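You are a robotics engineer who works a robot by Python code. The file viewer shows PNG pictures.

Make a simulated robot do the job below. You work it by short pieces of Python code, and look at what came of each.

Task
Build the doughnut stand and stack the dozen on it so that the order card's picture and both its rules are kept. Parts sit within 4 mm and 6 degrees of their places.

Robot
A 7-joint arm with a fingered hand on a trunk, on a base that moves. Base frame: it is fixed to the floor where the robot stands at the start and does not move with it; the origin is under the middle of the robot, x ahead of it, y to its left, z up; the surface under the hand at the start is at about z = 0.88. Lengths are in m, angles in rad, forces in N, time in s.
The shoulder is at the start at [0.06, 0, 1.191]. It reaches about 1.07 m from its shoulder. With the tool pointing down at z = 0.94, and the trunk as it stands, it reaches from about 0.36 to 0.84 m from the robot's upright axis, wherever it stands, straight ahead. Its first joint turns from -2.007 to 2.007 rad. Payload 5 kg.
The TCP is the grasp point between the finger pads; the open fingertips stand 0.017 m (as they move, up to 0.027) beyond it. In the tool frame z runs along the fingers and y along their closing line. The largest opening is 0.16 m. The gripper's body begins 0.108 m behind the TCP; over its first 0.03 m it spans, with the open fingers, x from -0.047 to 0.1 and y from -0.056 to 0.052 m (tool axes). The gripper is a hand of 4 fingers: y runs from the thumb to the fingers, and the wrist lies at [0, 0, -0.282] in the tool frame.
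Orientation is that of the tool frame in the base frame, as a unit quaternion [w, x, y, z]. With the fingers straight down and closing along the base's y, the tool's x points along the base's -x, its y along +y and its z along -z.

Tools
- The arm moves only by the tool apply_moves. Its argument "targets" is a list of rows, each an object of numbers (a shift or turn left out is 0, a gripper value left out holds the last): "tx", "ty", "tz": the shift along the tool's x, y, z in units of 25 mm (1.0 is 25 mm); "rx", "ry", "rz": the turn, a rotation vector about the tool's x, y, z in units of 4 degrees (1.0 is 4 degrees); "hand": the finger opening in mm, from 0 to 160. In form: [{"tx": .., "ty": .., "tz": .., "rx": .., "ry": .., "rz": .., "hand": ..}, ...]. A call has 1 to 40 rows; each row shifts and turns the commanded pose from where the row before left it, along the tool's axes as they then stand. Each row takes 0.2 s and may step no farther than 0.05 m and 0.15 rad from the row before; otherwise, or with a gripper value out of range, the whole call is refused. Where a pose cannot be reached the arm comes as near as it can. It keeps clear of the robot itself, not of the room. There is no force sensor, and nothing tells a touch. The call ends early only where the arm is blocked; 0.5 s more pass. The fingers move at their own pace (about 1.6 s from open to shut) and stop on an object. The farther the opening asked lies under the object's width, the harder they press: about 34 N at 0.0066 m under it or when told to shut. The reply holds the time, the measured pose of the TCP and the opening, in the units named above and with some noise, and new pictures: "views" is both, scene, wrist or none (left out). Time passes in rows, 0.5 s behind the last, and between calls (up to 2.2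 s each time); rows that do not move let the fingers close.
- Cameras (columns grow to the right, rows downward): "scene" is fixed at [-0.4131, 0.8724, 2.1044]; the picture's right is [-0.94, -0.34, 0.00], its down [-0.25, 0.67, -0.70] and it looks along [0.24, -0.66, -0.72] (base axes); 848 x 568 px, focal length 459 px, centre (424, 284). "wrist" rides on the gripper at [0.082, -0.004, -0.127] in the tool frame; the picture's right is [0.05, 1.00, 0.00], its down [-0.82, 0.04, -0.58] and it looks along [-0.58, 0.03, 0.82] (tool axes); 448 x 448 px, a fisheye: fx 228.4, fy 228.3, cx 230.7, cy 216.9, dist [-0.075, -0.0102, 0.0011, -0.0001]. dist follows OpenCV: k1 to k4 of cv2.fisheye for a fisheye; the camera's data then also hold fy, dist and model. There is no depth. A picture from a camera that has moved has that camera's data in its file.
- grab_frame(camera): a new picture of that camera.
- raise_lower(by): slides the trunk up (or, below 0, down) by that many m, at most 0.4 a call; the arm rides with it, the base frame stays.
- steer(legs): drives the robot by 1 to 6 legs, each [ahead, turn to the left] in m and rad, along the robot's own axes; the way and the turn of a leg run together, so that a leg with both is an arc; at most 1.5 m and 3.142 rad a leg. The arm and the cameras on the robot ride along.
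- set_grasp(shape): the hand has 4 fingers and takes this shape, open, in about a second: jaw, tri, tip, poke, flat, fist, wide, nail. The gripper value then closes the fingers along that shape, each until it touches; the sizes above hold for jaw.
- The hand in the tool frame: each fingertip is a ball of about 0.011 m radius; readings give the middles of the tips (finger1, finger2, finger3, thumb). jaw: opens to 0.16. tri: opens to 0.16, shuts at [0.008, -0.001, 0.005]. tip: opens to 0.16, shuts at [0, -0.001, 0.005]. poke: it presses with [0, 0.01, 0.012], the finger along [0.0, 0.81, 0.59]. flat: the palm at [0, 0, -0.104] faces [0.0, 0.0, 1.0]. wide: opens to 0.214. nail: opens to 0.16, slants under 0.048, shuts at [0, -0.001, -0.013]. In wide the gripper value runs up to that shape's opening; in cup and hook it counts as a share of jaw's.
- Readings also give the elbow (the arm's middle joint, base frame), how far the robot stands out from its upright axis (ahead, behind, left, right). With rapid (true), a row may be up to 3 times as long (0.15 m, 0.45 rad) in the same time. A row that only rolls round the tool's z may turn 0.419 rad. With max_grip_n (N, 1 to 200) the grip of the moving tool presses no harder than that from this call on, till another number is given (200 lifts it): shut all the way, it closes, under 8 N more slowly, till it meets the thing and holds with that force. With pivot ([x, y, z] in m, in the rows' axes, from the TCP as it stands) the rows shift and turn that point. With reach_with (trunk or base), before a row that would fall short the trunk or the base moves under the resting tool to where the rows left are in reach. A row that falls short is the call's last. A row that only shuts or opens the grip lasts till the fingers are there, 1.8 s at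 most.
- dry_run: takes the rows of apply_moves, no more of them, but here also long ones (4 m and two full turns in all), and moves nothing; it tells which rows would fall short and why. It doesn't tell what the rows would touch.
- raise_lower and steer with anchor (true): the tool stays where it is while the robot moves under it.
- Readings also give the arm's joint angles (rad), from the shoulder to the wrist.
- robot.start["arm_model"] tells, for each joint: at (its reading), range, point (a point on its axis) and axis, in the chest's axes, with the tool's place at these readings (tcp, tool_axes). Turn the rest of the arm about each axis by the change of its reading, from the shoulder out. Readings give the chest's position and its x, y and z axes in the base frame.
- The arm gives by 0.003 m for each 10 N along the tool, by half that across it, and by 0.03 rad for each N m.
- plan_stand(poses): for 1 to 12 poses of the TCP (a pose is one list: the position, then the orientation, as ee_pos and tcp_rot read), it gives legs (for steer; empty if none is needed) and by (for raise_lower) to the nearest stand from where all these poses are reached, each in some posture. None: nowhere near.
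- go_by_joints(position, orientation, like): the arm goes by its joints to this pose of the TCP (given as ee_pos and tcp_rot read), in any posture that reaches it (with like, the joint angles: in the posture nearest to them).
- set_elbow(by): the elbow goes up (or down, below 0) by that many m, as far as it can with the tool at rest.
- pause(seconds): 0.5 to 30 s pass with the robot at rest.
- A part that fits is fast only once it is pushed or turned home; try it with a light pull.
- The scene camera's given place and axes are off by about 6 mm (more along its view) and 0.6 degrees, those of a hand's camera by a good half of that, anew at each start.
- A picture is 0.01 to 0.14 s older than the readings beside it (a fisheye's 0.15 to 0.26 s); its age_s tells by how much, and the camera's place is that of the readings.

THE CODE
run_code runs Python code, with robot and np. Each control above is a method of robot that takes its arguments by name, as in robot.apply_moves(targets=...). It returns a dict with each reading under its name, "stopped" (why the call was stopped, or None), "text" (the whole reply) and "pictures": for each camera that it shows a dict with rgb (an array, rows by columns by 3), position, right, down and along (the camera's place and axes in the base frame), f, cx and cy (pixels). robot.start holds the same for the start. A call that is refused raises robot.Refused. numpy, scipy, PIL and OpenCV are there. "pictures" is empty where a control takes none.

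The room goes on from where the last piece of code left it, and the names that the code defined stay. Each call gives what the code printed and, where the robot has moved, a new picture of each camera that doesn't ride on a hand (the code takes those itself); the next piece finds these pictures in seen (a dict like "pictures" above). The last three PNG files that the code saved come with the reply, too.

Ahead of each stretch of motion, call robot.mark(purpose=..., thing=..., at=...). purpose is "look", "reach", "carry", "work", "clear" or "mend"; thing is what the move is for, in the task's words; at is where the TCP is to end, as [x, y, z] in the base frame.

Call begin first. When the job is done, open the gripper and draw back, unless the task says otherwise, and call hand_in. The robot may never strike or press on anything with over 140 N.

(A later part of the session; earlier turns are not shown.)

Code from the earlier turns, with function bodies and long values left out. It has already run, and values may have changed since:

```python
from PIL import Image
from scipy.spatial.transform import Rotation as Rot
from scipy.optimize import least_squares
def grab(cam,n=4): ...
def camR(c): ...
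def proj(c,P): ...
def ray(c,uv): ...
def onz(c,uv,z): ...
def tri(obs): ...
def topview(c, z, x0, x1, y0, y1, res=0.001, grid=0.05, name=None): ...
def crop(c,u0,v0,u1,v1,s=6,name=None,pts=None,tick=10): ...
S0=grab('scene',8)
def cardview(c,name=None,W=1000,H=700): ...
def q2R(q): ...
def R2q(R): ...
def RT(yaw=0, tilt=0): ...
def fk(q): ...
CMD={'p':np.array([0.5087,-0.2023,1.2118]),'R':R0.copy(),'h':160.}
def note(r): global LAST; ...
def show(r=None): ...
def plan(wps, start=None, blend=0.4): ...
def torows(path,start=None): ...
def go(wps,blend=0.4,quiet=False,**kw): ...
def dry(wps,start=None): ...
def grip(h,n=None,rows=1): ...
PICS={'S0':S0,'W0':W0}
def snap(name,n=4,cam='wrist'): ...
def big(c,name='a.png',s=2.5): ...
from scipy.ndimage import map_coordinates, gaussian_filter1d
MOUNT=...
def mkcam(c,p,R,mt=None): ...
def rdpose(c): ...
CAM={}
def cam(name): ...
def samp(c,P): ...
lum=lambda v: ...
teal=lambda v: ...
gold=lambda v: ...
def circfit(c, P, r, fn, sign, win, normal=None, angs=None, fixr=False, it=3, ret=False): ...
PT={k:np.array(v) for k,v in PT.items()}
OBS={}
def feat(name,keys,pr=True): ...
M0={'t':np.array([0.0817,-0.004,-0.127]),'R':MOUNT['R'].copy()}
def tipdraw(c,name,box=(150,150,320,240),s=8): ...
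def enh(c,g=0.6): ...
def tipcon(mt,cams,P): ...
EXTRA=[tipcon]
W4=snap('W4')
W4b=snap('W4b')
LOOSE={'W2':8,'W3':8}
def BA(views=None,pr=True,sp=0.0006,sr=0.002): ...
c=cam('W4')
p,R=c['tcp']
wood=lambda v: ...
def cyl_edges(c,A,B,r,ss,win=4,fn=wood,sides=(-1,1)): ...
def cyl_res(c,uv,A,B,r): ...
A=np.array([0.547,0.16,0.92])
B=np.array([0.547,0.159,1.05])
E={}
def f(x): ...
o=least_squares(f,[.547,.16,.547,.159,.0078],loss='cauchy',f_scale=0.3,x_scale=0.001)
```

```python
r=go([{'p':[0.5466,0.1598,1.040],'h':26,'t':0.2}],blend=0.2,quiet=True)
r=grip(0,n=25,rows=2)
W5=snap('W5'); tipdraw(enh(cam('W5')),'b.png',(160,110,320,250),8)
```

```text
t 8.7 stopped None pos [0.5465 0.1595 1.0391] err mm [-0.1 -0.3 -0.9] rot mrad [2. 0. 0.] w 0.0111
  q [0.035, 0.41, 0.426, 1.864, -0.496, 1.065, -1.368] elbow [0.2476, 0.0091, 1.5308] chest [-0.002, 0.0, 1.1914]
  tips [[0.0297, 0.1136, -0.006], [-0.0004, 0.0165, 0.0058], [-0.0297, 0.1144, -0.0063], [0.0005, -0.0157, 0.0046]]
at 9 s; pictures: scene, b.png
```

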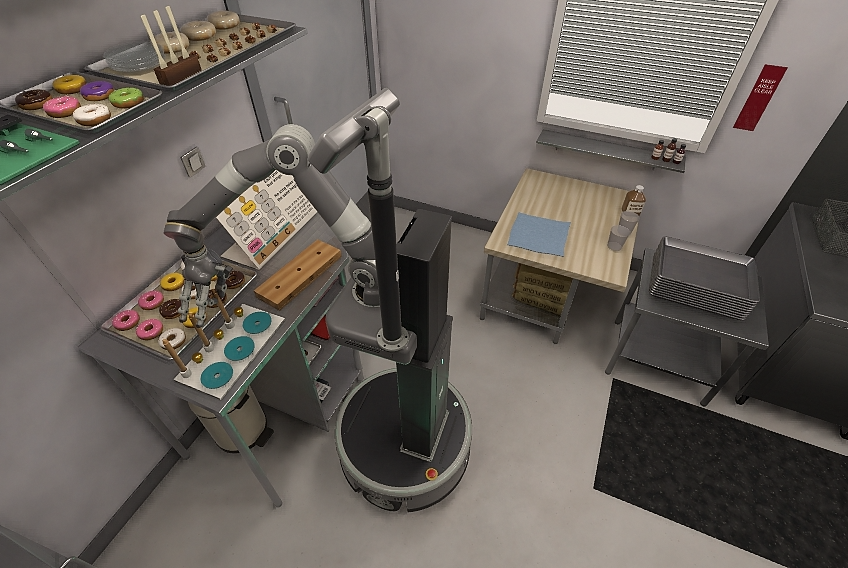

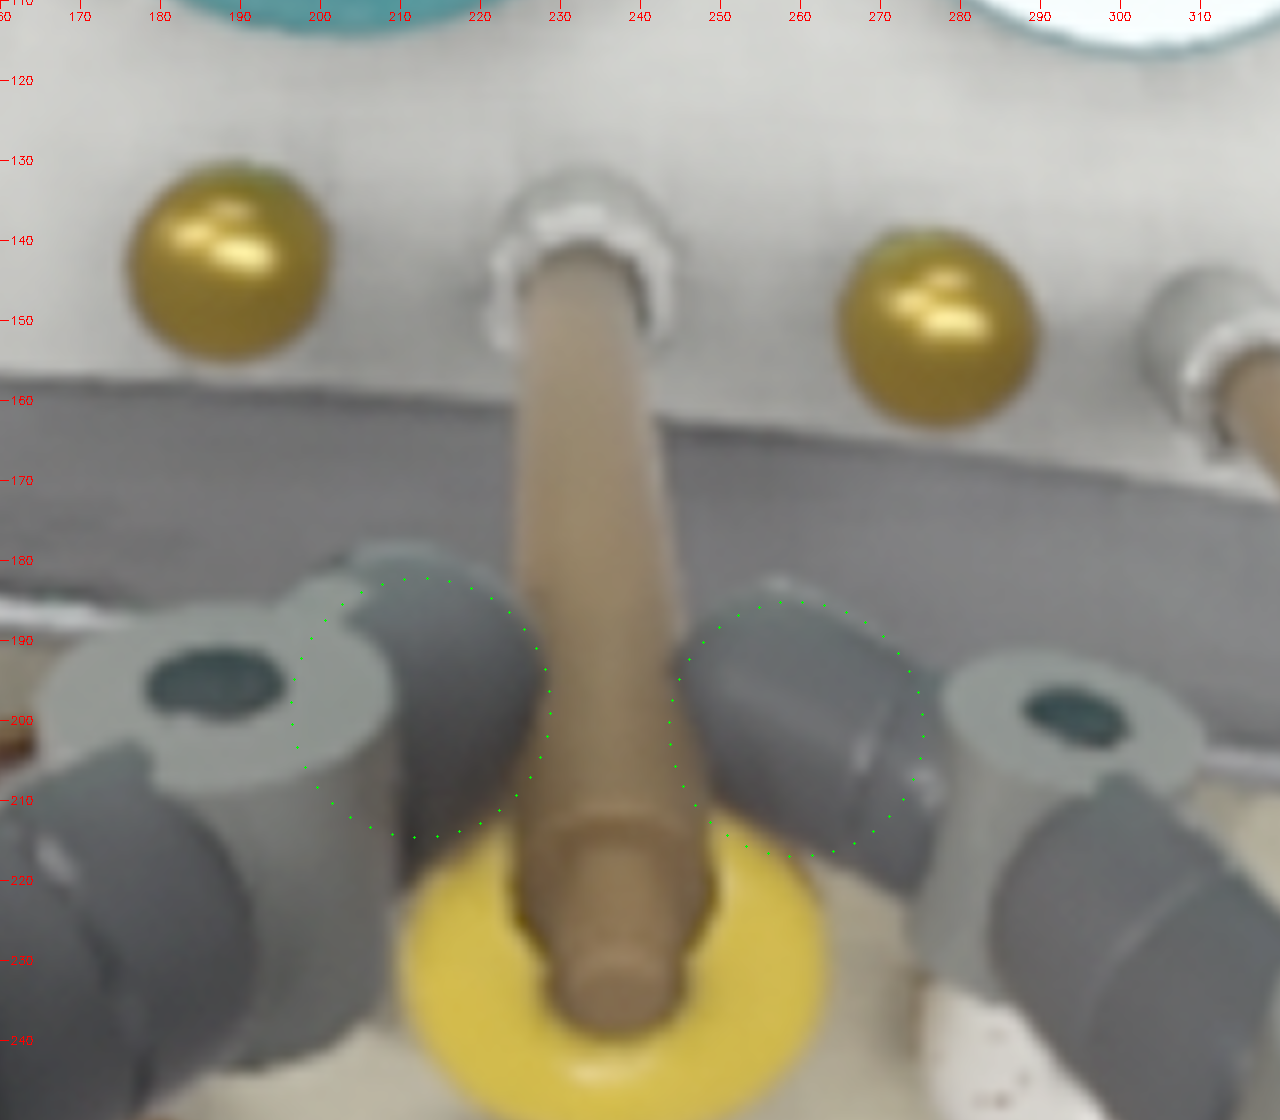

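```python
robot.mark(purpose='carry',thing='post 1',at=[0.4256,-0.2497,1.045])
r=go([{'p':CMD['p']+[0,0,0.015],'v':0.05},{'t':0.4}],blend=0.2)
W6=snap('W6'); tipdraw(enh(cam('W6')),'b.png',(160,110,320,250),8)
```

```text
t 9.9 stopped None pos [0.5465 0.1604 1.055 ] err mm [-0.1  0.6  0. ] rot mrad [2. 0. 0.] w 0.0112
  q [0.042, 0.387, 0.431, 1.852, -0.494, 1.105, -1.393] elbow [0.2425, 0.0075, 1.5364] chest [-0.002, 0.0, 1.1914]
  tips [[0.0302, 0.0941, 0.0041], [-0.0004, 0.0165, 0.0058], [-0.031, 0.0944, 0.0039], [0.0004, -0.0165, 0.0032]]
at 10 s; pictures: scene, b.png
```

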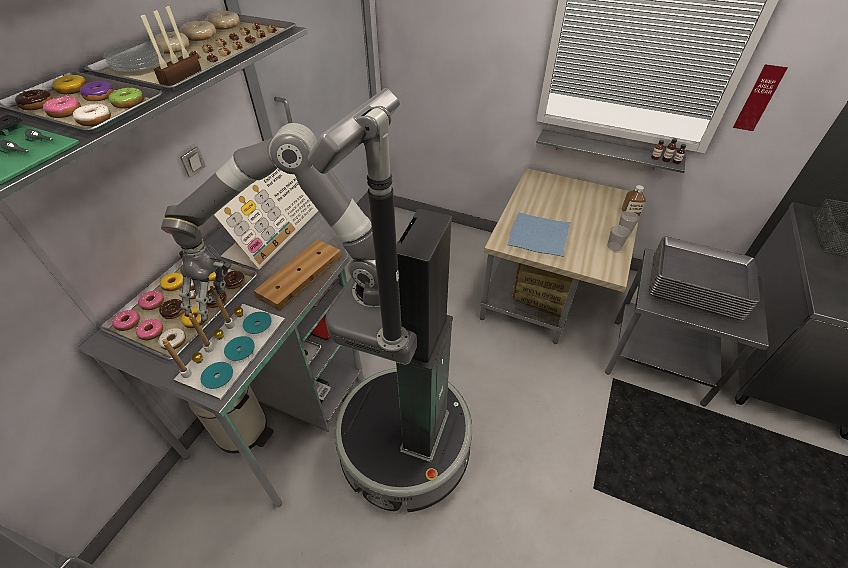

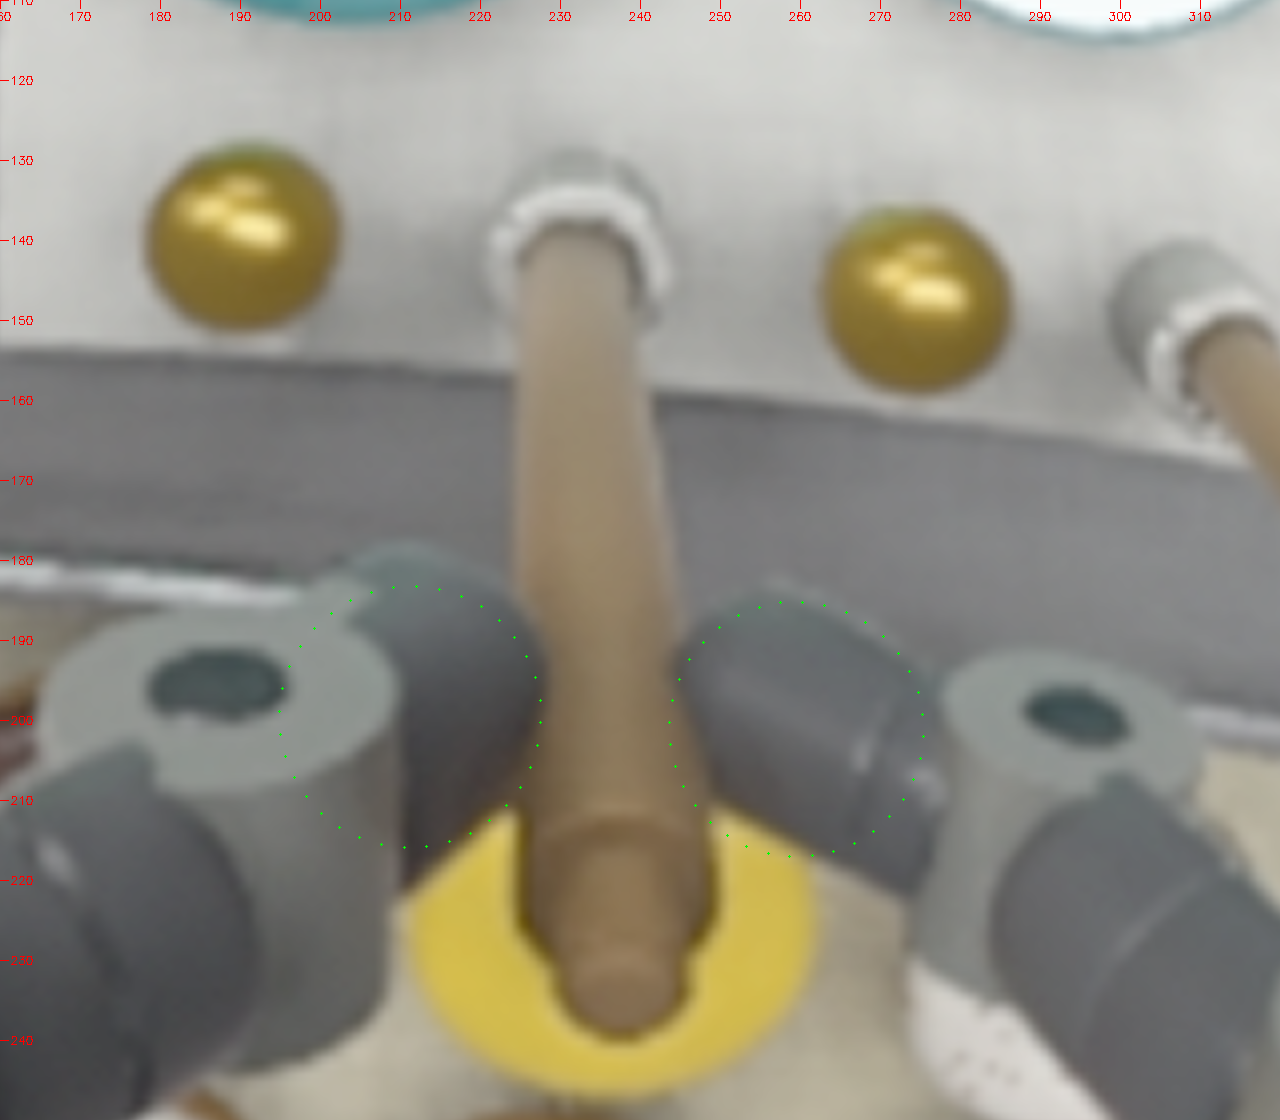

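```python
p0=CMD['p'].copy()
r=go([{'p':[p0[0],p0[1],1.10],'v':0.1},{'p':[0.4256-0.002,-0.2497+0.002,1.10],'R':RT(-35)},{'p':[0.4256-0.002,-0.2497+0.002,1.088],'v':0.05},{'t':0.4}])
W7=snap('W7'); big(W7); tipdraw(enh(cam('W7')),'b.png',(170,100,300,250),8); cardview(cam('W7'),'c.png')
feat('W7',['hA','hB'])
```

```text
t 13.9 stopped None pos [ 0.4251 -0.2486  1.0874] err mm [ 1.5 -0.9 -0.6] rot mrad [-3.2  3.1  1.5] w 0.0
  q [0.614, 0.157, 0.019, 2.04, -0.309, 1.108, -1.85] elbow [0.1411, -0.0588, 1.5678] chest [-0.0021, -0.0001, 1.1914]
  tips [[0.0302, 0.106, 0.0003], [-0.0004, 0.0065, 0.0047], [-0.0304, 0.1056, -0.0009], [0.0004, -0.0103, 0.0035]]
W7 hA [ 0.4781 -0.0332  0.915 ] r 0.0080 e 0.0001 [372.6561 110.052 ]
W7 hB [ 0.4529 -0.1409  0.915 ] r 0.0080 e 0.0001 [311.6349 118.9813]
at 14 s; pictures: scene, a.png, b.png, c.png
```

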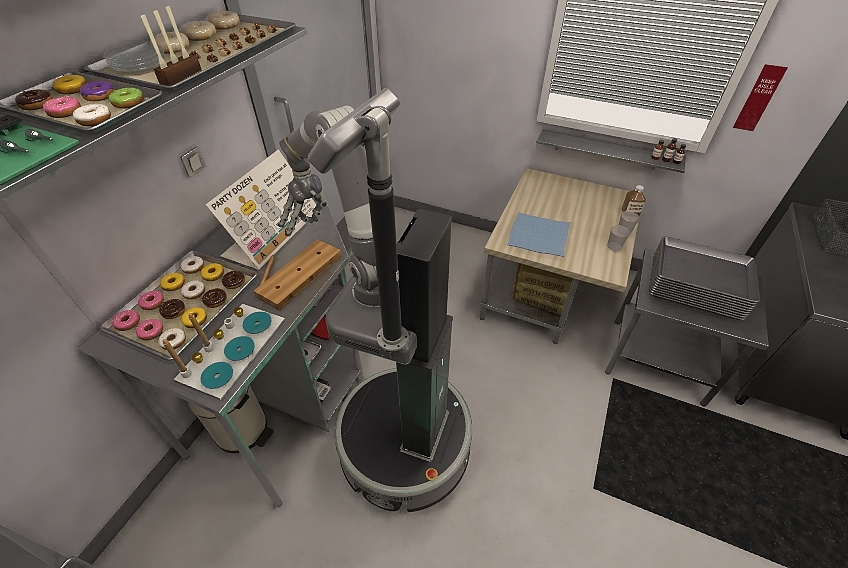

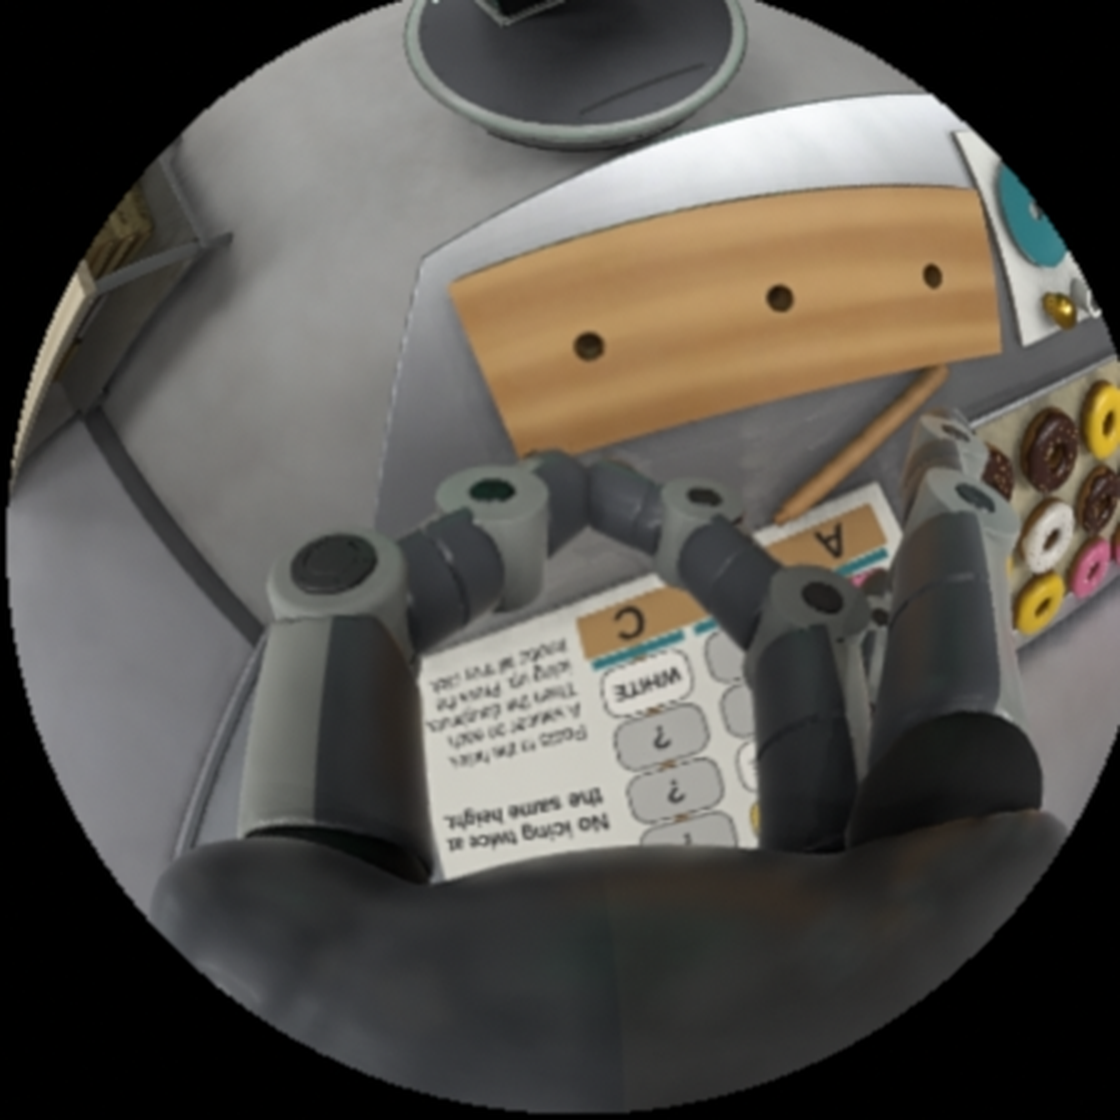

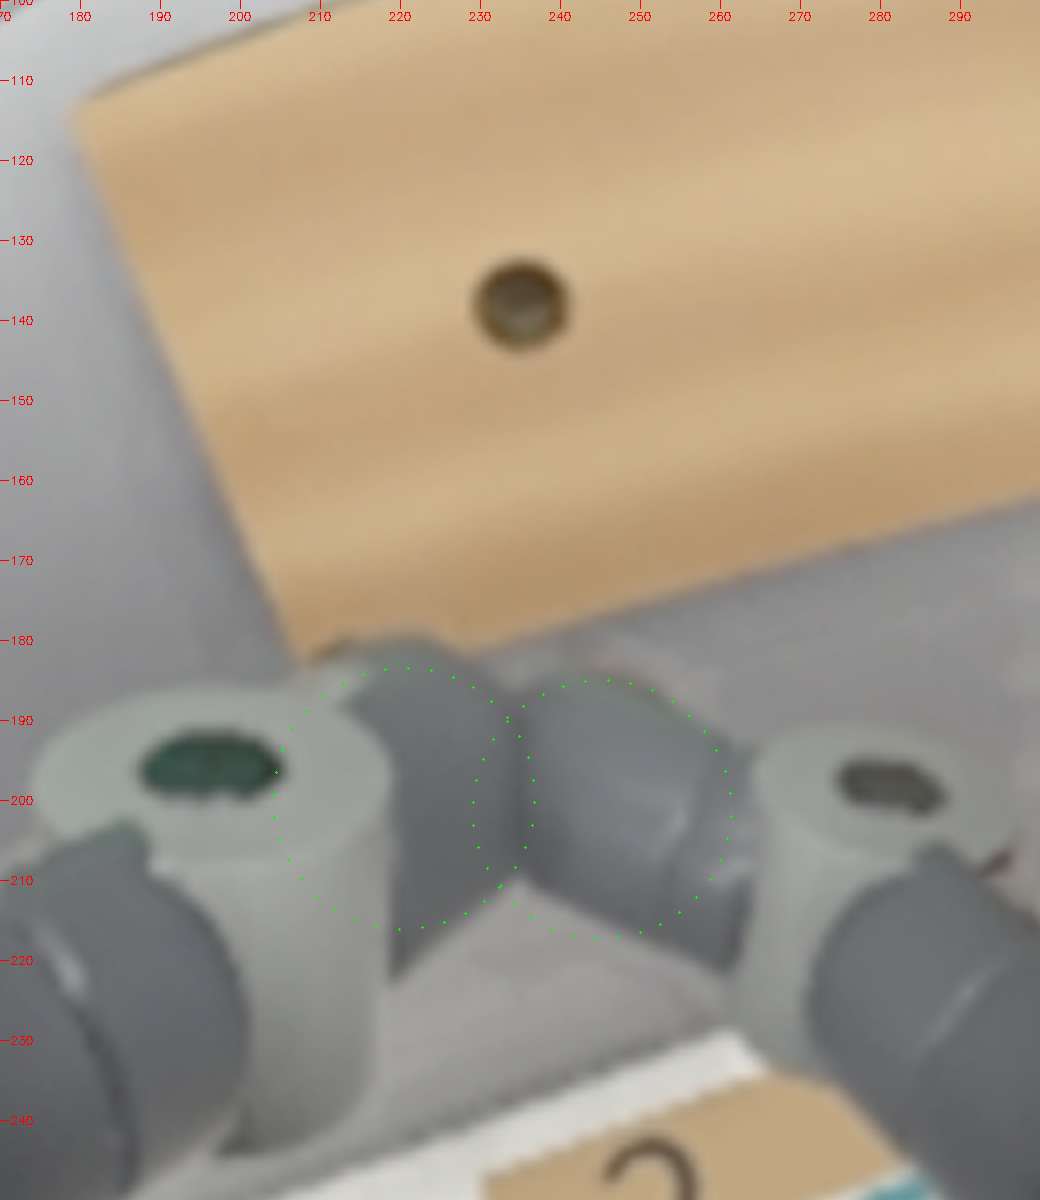

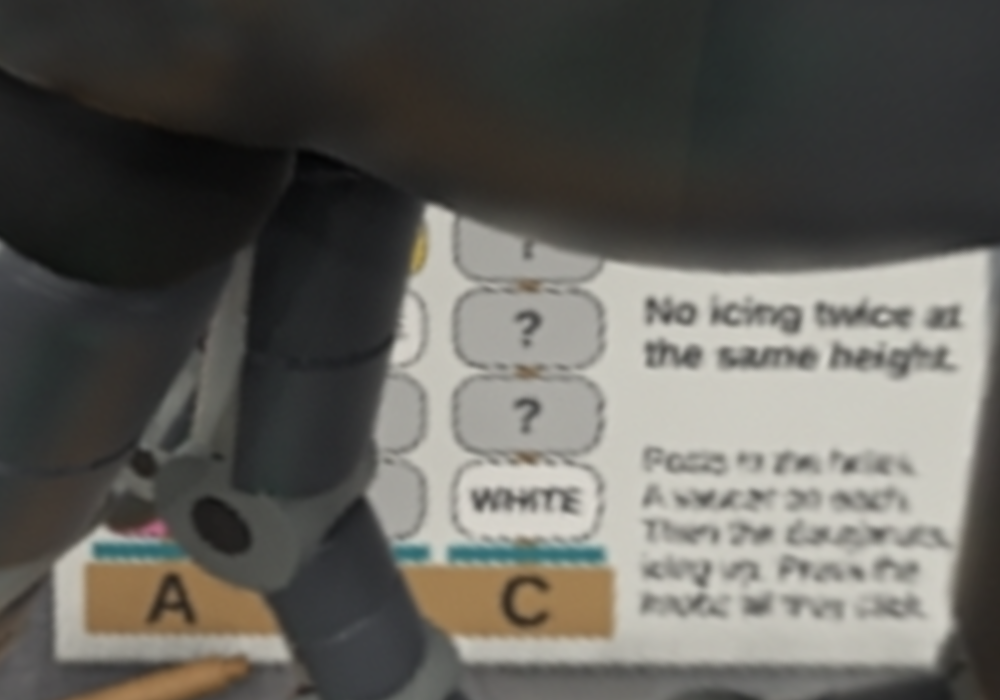

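```python
S2=snap('S2',8,'scene'); CAM['S2']=dict(cam('S0'),rgb=S2['rgb'])
W7b=snap('W7b')
feat('W7',['hC','hB','hA']); 
BA()
CAM['S2']=dict(cam('S0'),rgb=S2['rgb'])
crop(S2,220,220,350,330,9,'a.png'); crop(cam('W7b'),280,110,420,240,8,'b.png')
d=np.abs(S2['rgb'].astype(float)-S0['rgb']).mean(-1); Image.fromarray(np.clip(d*4,0,255).astype(np.uint8)).crop((80,150,380,430)).resize((900,840)).save('c.png')
```

```text
W7 hC [ 0.4277 -0.2489  0.915 ] r 0.0081 e 0.0001 [235.1359 138.2259]
W7 hB [ 0.4529 -0.1409  0.915 ] r 0.0080 e 0.0001 [311.6349 118.9813]
W7 hA [ 0.4781 -0.0332  0.915 ] r 0.0080 e 0.0001 [372.6561 110.052 ]
cost 16.3 186 mount d mm [-2.5944 -3.302  -0.0515] mrad [ 6.9157 -3.0638 -8.5539] sd [1.3 0.9 2.  2.  4.1 2.4]
S0 [ 4.1 -2.2 -3.  -1.7 -3.1 -8.6] {}
W1 [ 0.1  0.1  0.1  1.4 -0.6 -0.3] {'t2': (0.7, -0.3)}
W2 [ 0.5 -1.4 -2.1 -0.5 -0.1 -0.6] {}
W3 [-1.2 -4.9 -0.5 -3.5  0.7  0.7] {'t2': (-0.0, 0.5)}
W4 [ 0.2  0.2  0.2 -0.6  0.2  1.6] {}
W7 [-0.3 -0.2 -0.3 -0.7  0.6 -0.3] {}
hA [ 0.4775 -0.0354  0.9151] [1.4 0.9 2.3]
hB [ 0.4527 -0.1425  0.9151] [1.5 0.9 2.3]
hC [ 0.4278 -0.25    0.9151] [1.6 1.  2.3]
k1 [0.5457 0.1061 0.9085] [1.5 1.  2.5]
k2 [0.5495 0.2109 0.9085] [1.5 1.1 2.6]
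k3 [0.5529 0.3116 0.9089] [1.5 1.4 2.6]
s1 [0.4648 0.1198 0.8995] [1.3 1.  2.5]
s2 [0.4577 0.2315 0.8994] [1.3 1.1 2.5]
s3 [0.461  0.3408 0.8993] [1.4 1.4 2.5]
t1 [0.5476 0.1589 1.0654] [1.6 1.1 2.5]
t2 [0.5494 0.2611 1.0677] [2.  2.2 3. ]
t3 [0.5581 0.377  1.0606] [3.8 9.3 5.2]
at 14 s; pictures: a.png, b.png, c.png
```

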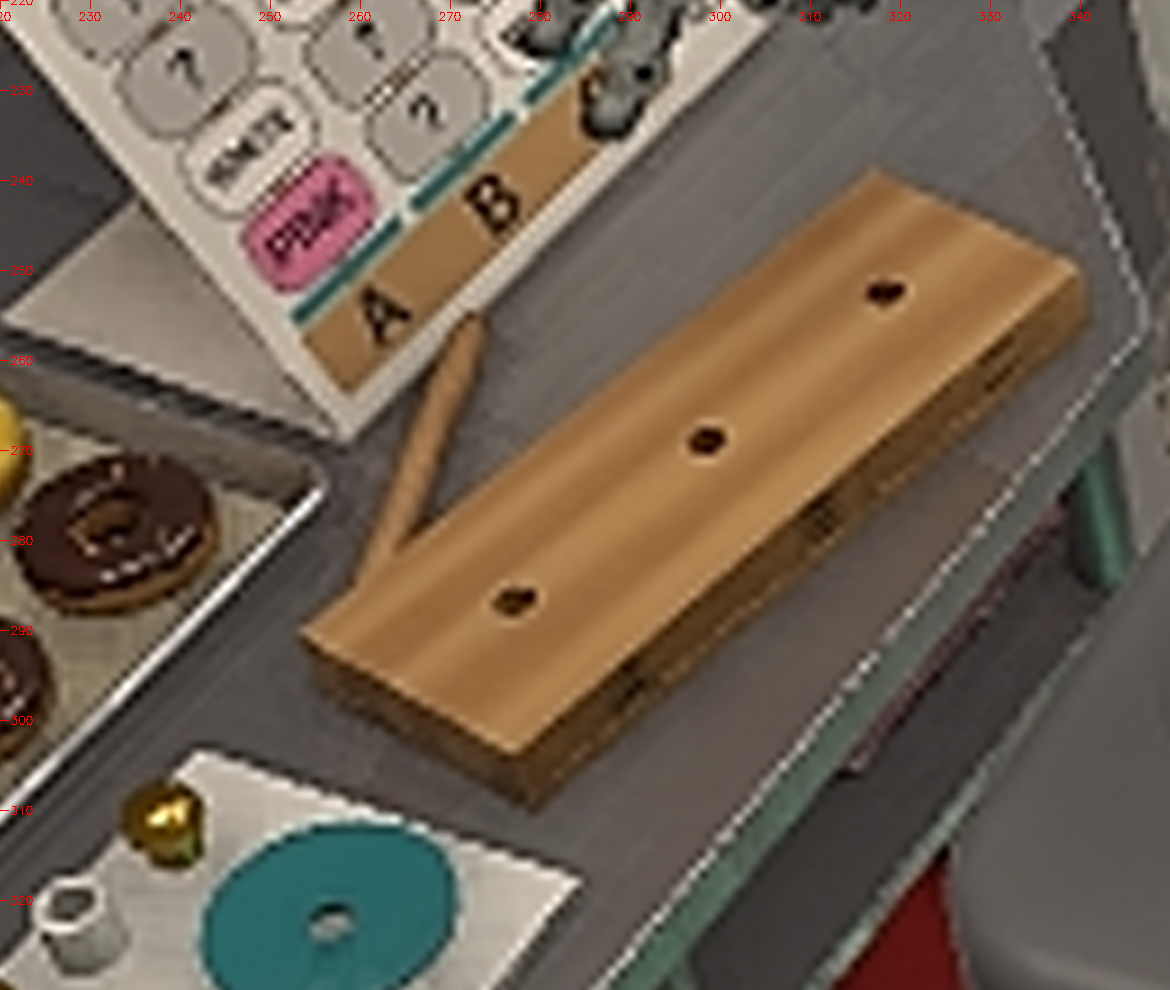

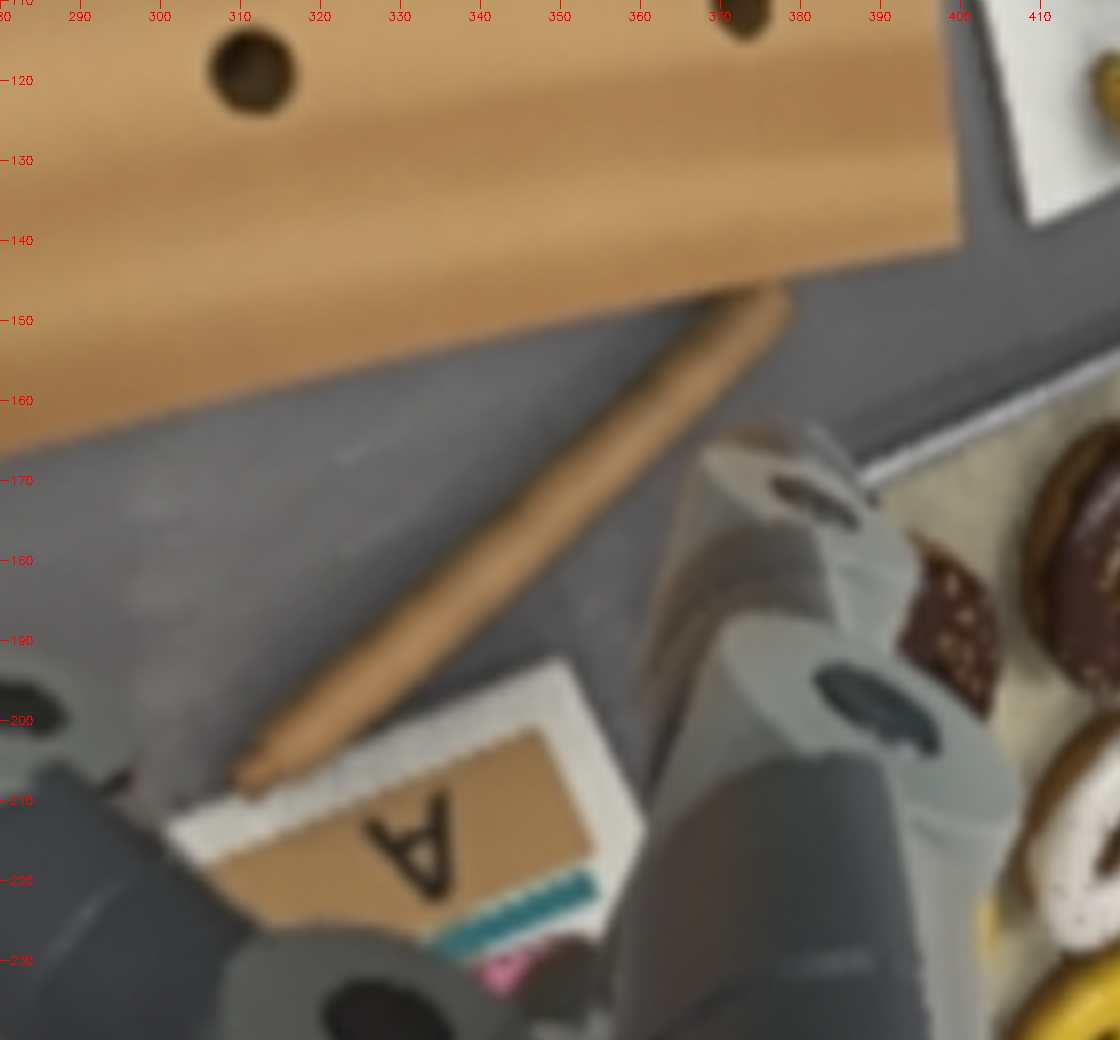

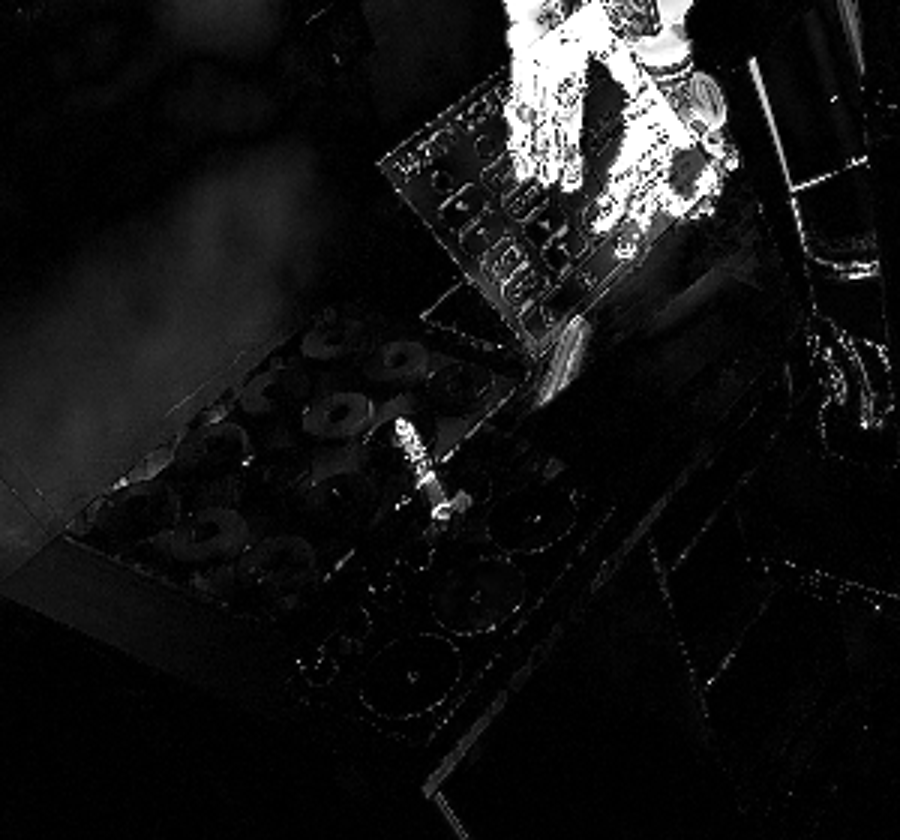

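```python
CAM['S2']=dict(cam('S0'),rgb=S2['rgb']); CAM['W7b']=dict(cam('W7'),rgb=W7b['rgb'])
# table / mat / board corners
print('mat corner near board',tri([(cam('W2'),np.array([249.2,147.2])),(cam('W3'),np.array([165,145.5])),(cam('W4'),np.array([154.3,154.2])),(cam('W7'),np.array([408.8,138.3])),(cam('W1'),np.array([344,160.5]))]))
print('board bottom corner',tri([(cam('W3'),np.array([153,64.7])),(cam('W4'),np.array([140,60.5])),(cam('S0'),np.array([278.8,310.2]))]))
print('table corner',tri([(cam('W1'),np.array([185.5,39.7])),(cam('W7'),np.array([168.5,103])),(cam('S0'),np.array([347.5,256]))]))
A=onz(cam('W7'),(376.5,148),0.892);B=onz(cam('W7'),(311,207.5),0.892);print(A,B,np.linalg.norm(A-B))
E={v:cyl_edges(cam(v),A,B,0.0075,np.linspace(0.3 if v=='S2' else 0.12,0.8,25),win=2.5) for v in ['W7b','S2']}
def f(x): return np.concatenate([cyl_res(cam(v),E[v],np.r_[x[0],A[1],x[2]],np.r_[x[1],B[1],x[2]],x[3]) for v in E])
o=least_squares(f,[A[0],B[0],0.892,0.0075],loss='cauchy',f_scale=0.3,x_scale=0.001); print(o.x,np.median(abs(o.fun)))
topview(cam('W7b'),0.888,0.45,0.72,-0.3,0.08,res=0.0003,grid=0.02,name='a.png')
topview(cam('S2'),0.888,0.45,0.72,-0.3,0.08,res=0.0003,grid=0.02,name='b.png')
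cs=[]
for a,b in [((718,475),(674,423)),((503,217),(667,787)),((957,240),(237,388))]:
    P,e=tri([(cam('S0'),np.array([80+a[0]/4,150+a[1]/4])-.5),(cam('W1'),np.array(b)/2.5-.5)]); print(P,e); cs.append(P)
BL,TL,BR=cs
```

```text
mat corner near board (array([0.5713, 0.0582, 0.8885]), [array([-0.05,  0.39]), array([0.01, 0.07]), array([0.21, 0.39]), array([0.39, 0.23]), array([-0.3, -0.9])])
board bottom corner (array([0.4339, 0.0365, 0.8823]), [array([ 0.17, -0.06]), array([0.31, 0.14]), array([ 0.13, -0.17])])
table corner (array([ 0.3335, -0.3065,  0.878 ]), [array([ 0.25, -0.04]), array([1.03, 0.35]), array([ 0.45, -0.22])])
[ 0.555 -0.039  0.892] [ 0.605  -0.2001  0.892 ] 0.1687038027941033
[0.56   0.6137 0.8829 0.0087] 0.2547557903689514
[ 0.6167 -0.1176  0.8895] [array([-0.01, -0.  ]), array([-0.  , -0.01])]
[ 0.7683 -0.1292  1.145 ] [array([0.04, 0.06]), array([-0.03,  0.13])]
[ 0.5891 -0.5374  0.8816] [array([ 0.19, -0.11]), array([0.29, 0.17])]
at 14 s; pictures: a.png, b.png
```

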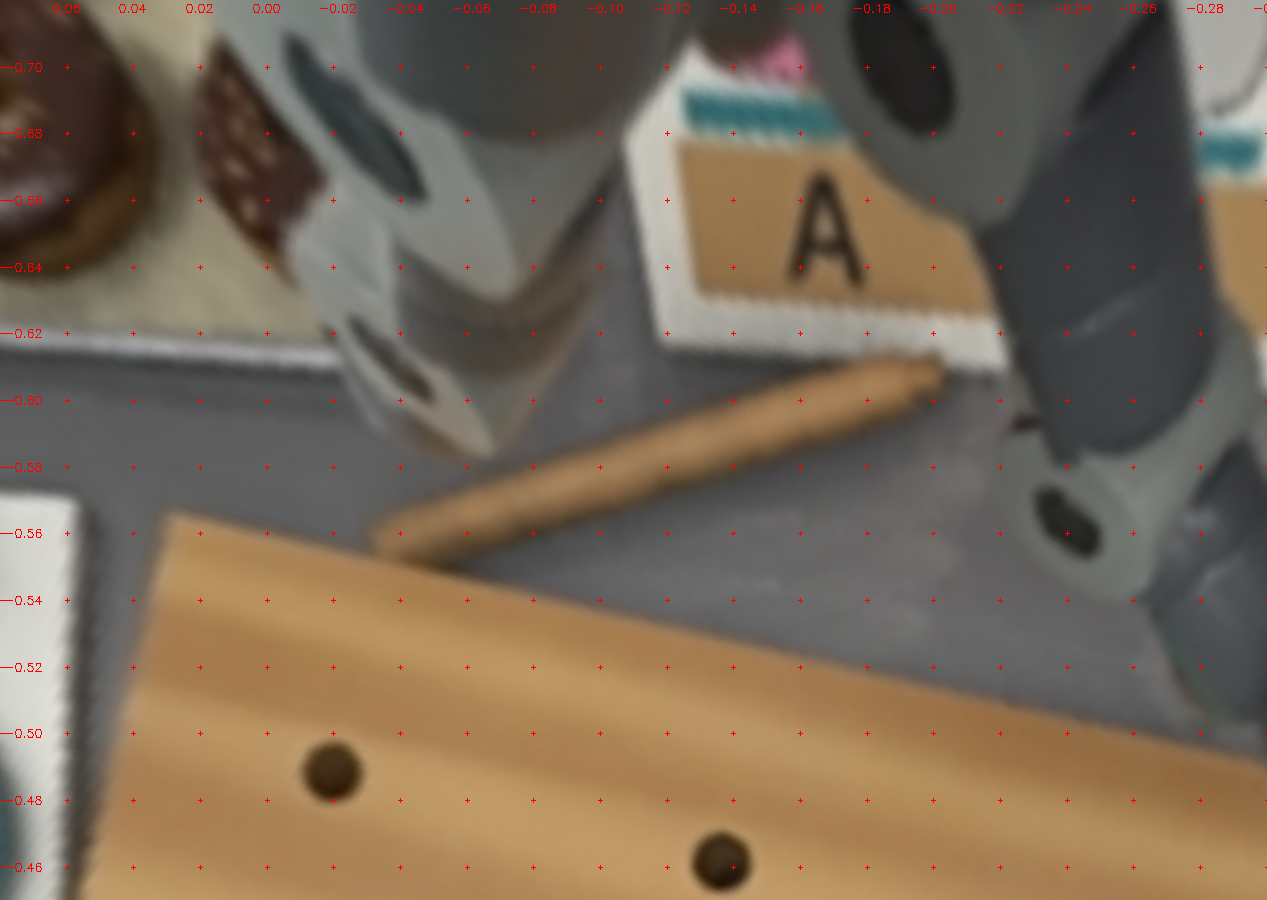

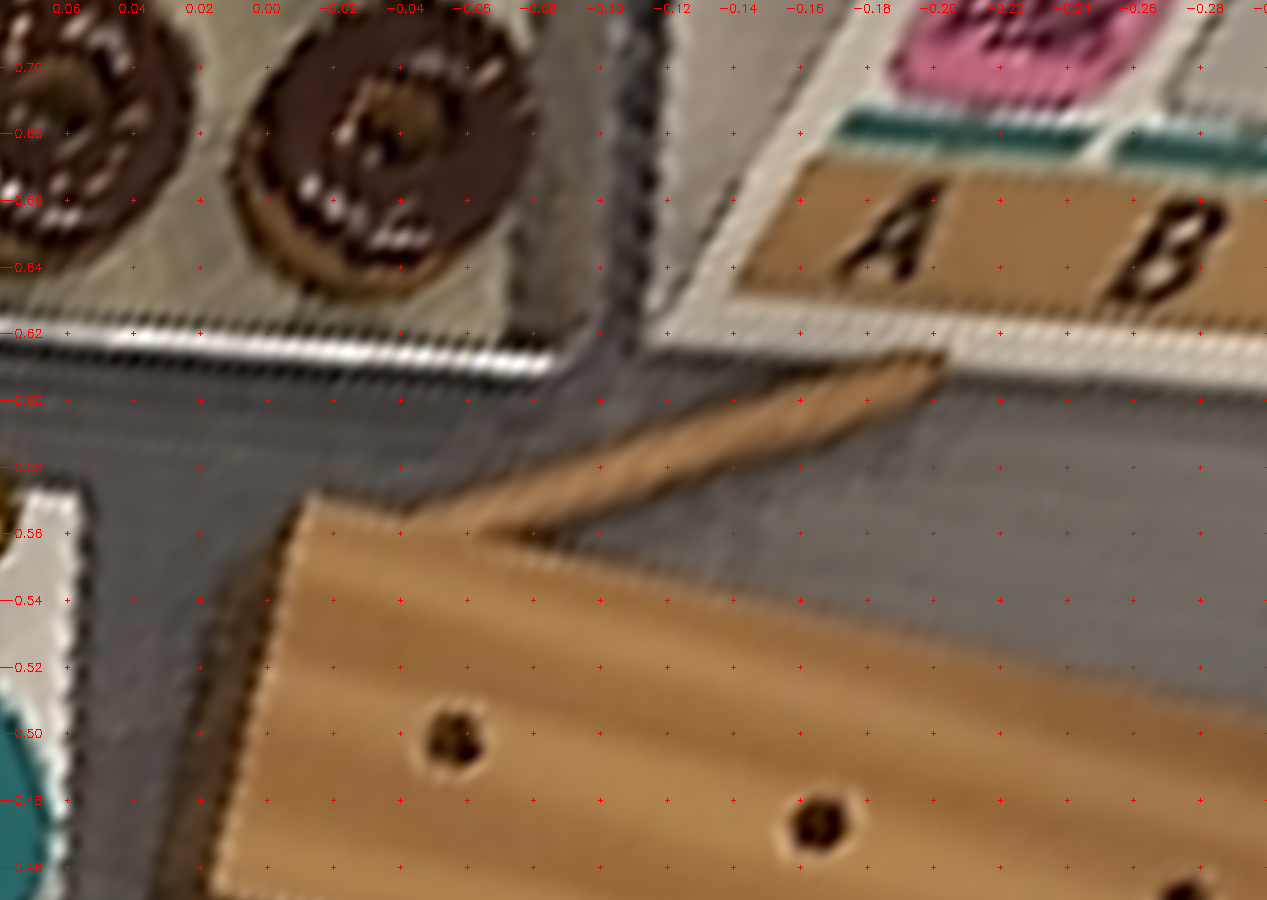

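```python
def toolcam(name): return mkcam(PICS[name],np.zeros(3),np.eye(3))
def onx(c,uv,x):
    d=ray(c,uv); return c['position']+d*(x-c['position'][0])/d[0]
for v,pts in {'W4':[(310.3,202),(352,243),(166.5,195.5),(107.5,229)],'W7':[(281.3,198.5),(328.5,239),(196.5,195.7),(134,224)],'W1':[(364,211.7),(99,194.5),(95.5,231.5)],'W3':[(317.5,203),(357,244.5),(160,195.5),(102,230)]}.items():
    c=toolcam(v); print(v,PICS[v]['read']['fingertips'][1],PICS[v]['read']['fingertips'][3])
    for uv in pts: print('   ',uv,onx(c,uv,0.011),onx(c,uv,0.014))
crop(cam('W2'),150,150,220,210,14,'a.png')
crop(cam('W4'),60,165,140,235,12,'b.png')
crop(cam('W1'),265,150,335,210,14,'c.png')
```

```text
W4 [-0.0001, 0.0284, 0.0059] [0.0008, -0.0295, 0.0045]
    (310.3, 202) [ 0.011   0.046  -0.0107] [ 0.014   0.0436 -0.0158]
    (352, 243) [ 0.011   0.06   -0.0493] [ 0.014   0.0571 -0.0527]
    (166.5, 195.5) [ 0.011  -0.0425 -0.0125] [ 0.014  -0.041  -0.0175]
    (107.5, 229) [ 0.011  -0.0672 -0.0475] [ 0.014  -0.0646 -0.051 ]
W7 [-0.0004, 0.0065, 0.0047] [0.0004, -0.0103, 0.0035]
    (281.3, 198.5) [ 0.011   0.027  -0.0091] [ 0.014   0.0255 -0.0143]
    (328.5, 239) [ 0.011   0.0461 -0.0462] [ 0.014   0.0437 -0.0498]
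    (196.5, 195.7) [ 0.011  -0.0243 -0.0114] [ 0.014  -0.0235 -0.0165]
    (134, 224) [ 0.011  -0.0532 -0.0418] [ 0.014  -0.0512 -0.0455]
W1 [-0.0001, 0.09, 0.0068] [0.0001, -0.0931, 0.0036]
    (364, 211.7) [ 0.011   0.0864 -0.0172] [ 0.014   0.0822 -0.022 ]
    (99, 194.5) [ 0.011  -0.0921 -0.0131] [ 0.014  -0.0884 -0.0181]
    (95.5, 231.5) [ 0.011  -0.0739 -0.0504] [ 0.014  -0.071  -0.0538]
W3 [-0.0002, 0.0331, 0.0062] [-0.0008, -0.0347, 0.0043]
    (317.5, 203) [ 0.011   0.051  -0.0112] [ 0.014   0.0484 -0.0163]
    (357, 244.5) [ 0.011   0.063  -0.0505] [ 0.014   0.0599 -0.0538]
    (160, 195.5) [ 0.011  -0.0466 -0.0127] [ 0.014  -0.0449 -0.0178]
    (102, 230) [ 0.011  -0.0703 -0.0487] [ 0.014  -0.0675 -0.0521]
at 14 s; pictures: a.png, b.png, c.png
```

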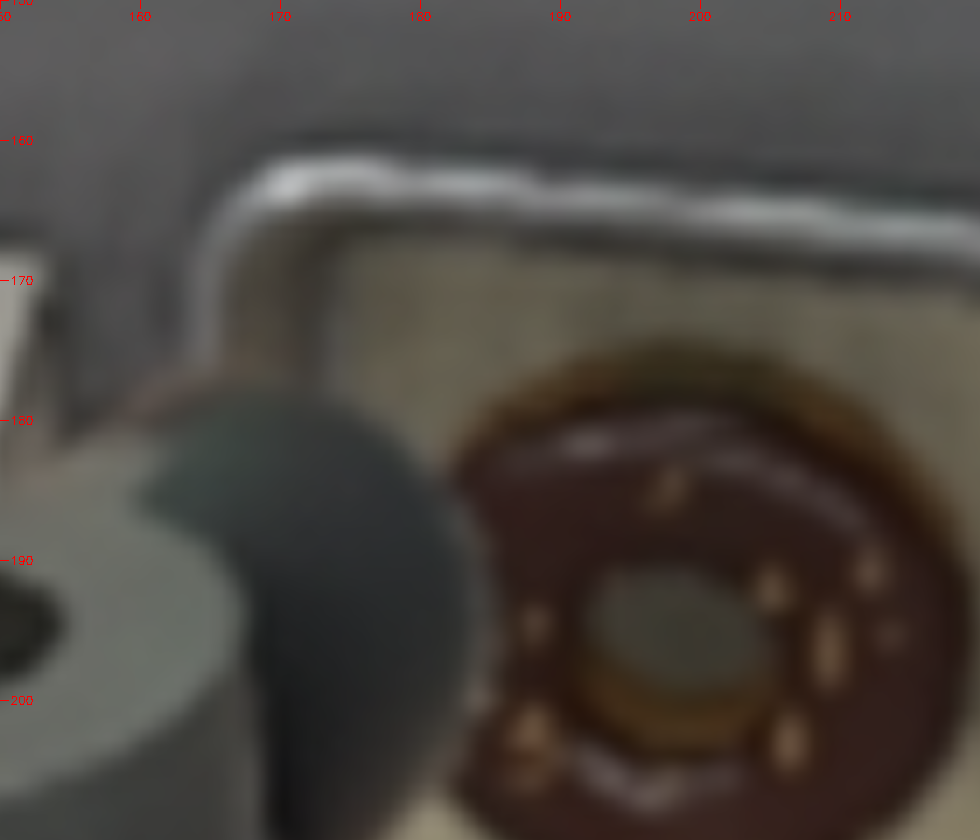

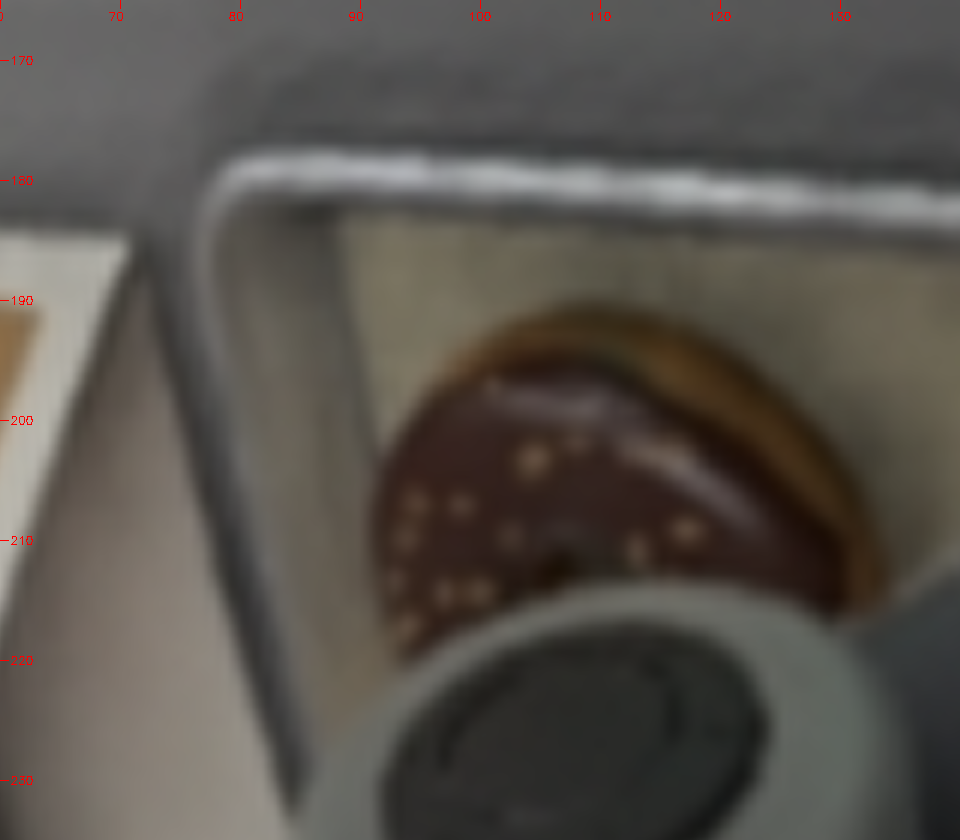

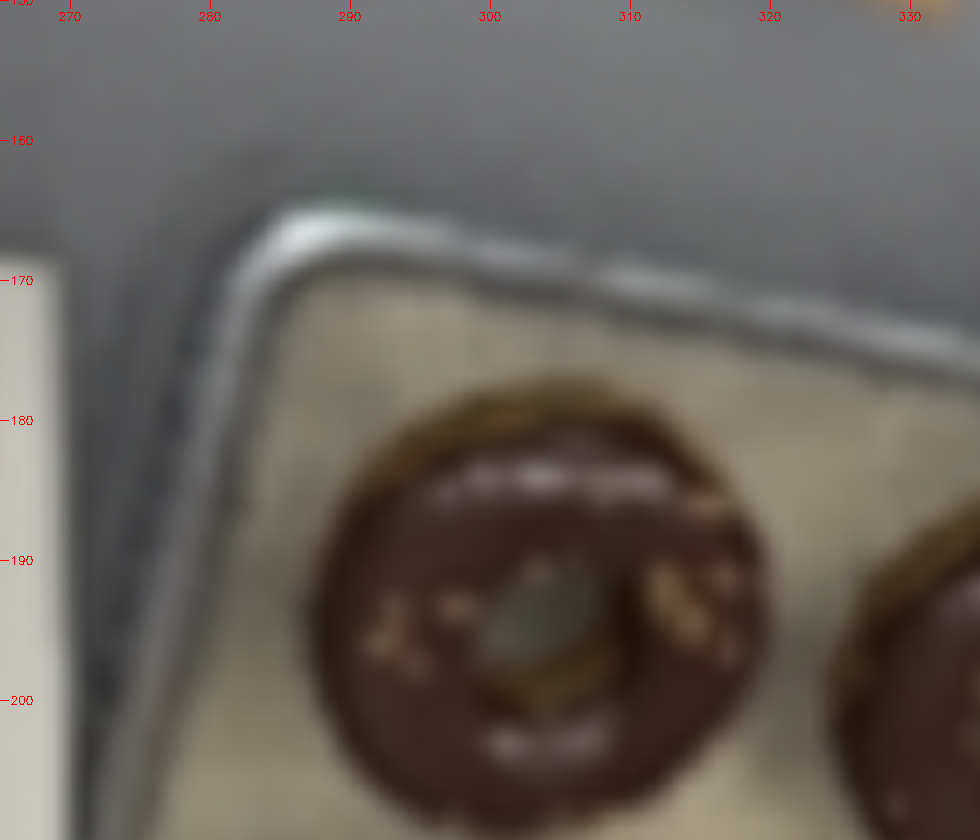

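```python
tc,e=tri([(cam('W2'),np.array([167.5,165.3])),(cam('W4'),np.array([79,180.7])),(cam('W1'),np.array([284,168.3]))]);print('tray corner',tc,e)
for v,uv in [('W2',(220,166.5)),('W4',(140,182)),('W2',(164.3,176)),('W4',(86,215)),('W1',(273.3,210))]: print(onz(cam(v),uv,tc[2]))
bc=[onz(cam('W1'),uv,0.915) for uv in [(187.5,46.3),(351.7,104.3),(332.7,151.7),(170.7,101.3)]]; print(np.array(bc))
print(onz(cam('W7'),(400,140.5),0.915),onz(cam('W7'),(280,167),0.915),onz(cam('W7'),(207.5,183),0.915),onz(cam('W7'),(179,113),0.915))
print('card',onz(cam('W7'),(350.3,192.5),0.888),onz(cam('W7'),(301,213.5),0.888))
def hand_spheres(w,fingers=(-0.03,0,0.03),idle=()):
    out=[]; yt=w/2+0.011; k=max(0.,1-w/0.16)
    for x in fingers:
        pts=np.array([[x,yt,0.006,0.011],[x,yt-0.004+0.027*k,-0.0172+0.008*k,0.011],[x,0.074-0.022*k**2,-0.05,0.012],[x,0.04,-0.105,0.014]])
        for a,b in zip(pts[:-1],pts[1:]): out+=list(np.linspace(a,b,6))
    for x in idle:
        pts=np.array([[x,0.122,-0.012,0.011],[x,0.105,-0.03,0.011],[x,0.08,-0.055,0.012],[x,0.04,-0.105,0.014]])
        for a,b in zip(pts[:-1],pts[1:]): out+=list(np.linspace(a,b,6))
    yt=-yt-0.002
    pts=np.array([[0,yt,0.0045,0.012],[0,yt+0.001-0.018*k,-0.0131,0.013],[0,-0.074+0.014*k**3,-0.049,0.016],[0,-0.04,-0.11,0.018]])
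    for a,b in zip(pts[:-1],pts[1:]): out+=list(np.linspace(a,b,6))
    for x in (-0.035,0.0,0.04,0.088):
        for y in (-0.044,0,0.04): out.append([x,y,-0.12,0.012])
    return np.array(out)
def sdbox(P,c,R,h):
    q=np.abs((P-c)@R)-h; return np.linalg.norm(np.maximum(q,0),axis=-1)+np.minimum(q.max(-1),0)
def frame(ex,ez=(0,0,1)):
    ex=np.array(ex,float); ex/=np.linalg.norm(ex); ez=np.array(ez,float); ez-=ex*(ex@ez); ez/=np.linalg.norm(ez); return np.stack([ex,np.cross(ez,ex),ez],1)
```

```text
tray corner [ 0.6092 -0.0859  0.8932] [array([-0.08, -0.02]), array([0.09, 0.97]), array([ 0.02, -0.72])]
[0.6087 0.0098 0.8932]
[0.6112 0.0334 0.8932]
[ 0.6311 -0.0935  0.8932]
[ 0.6764 -0.0916  0.8932]
[ 0.7201 -0.0928  0.8932]
[[ 0.3571 -0.2943  0.915 ]
 [ 0.434   0.0359  0.915 ]
 [ 0.5497  0.0102  0.915 ]
 [ 0.4731 -0.3214  0.915 ]]
[0.5486 0.0091 0.915 ] [ 0.4971 -0.2165  0.915 ] [ 0.4655 -0.3203  0.915 ] [ 0.3556 -0.2932  0.915 ]
card [ 0.6178 -0.1181  0.888 ] [ 0.6104 -0.2214  0.888 ]
at 14 s; pictures: none, as the robot has not moved
```

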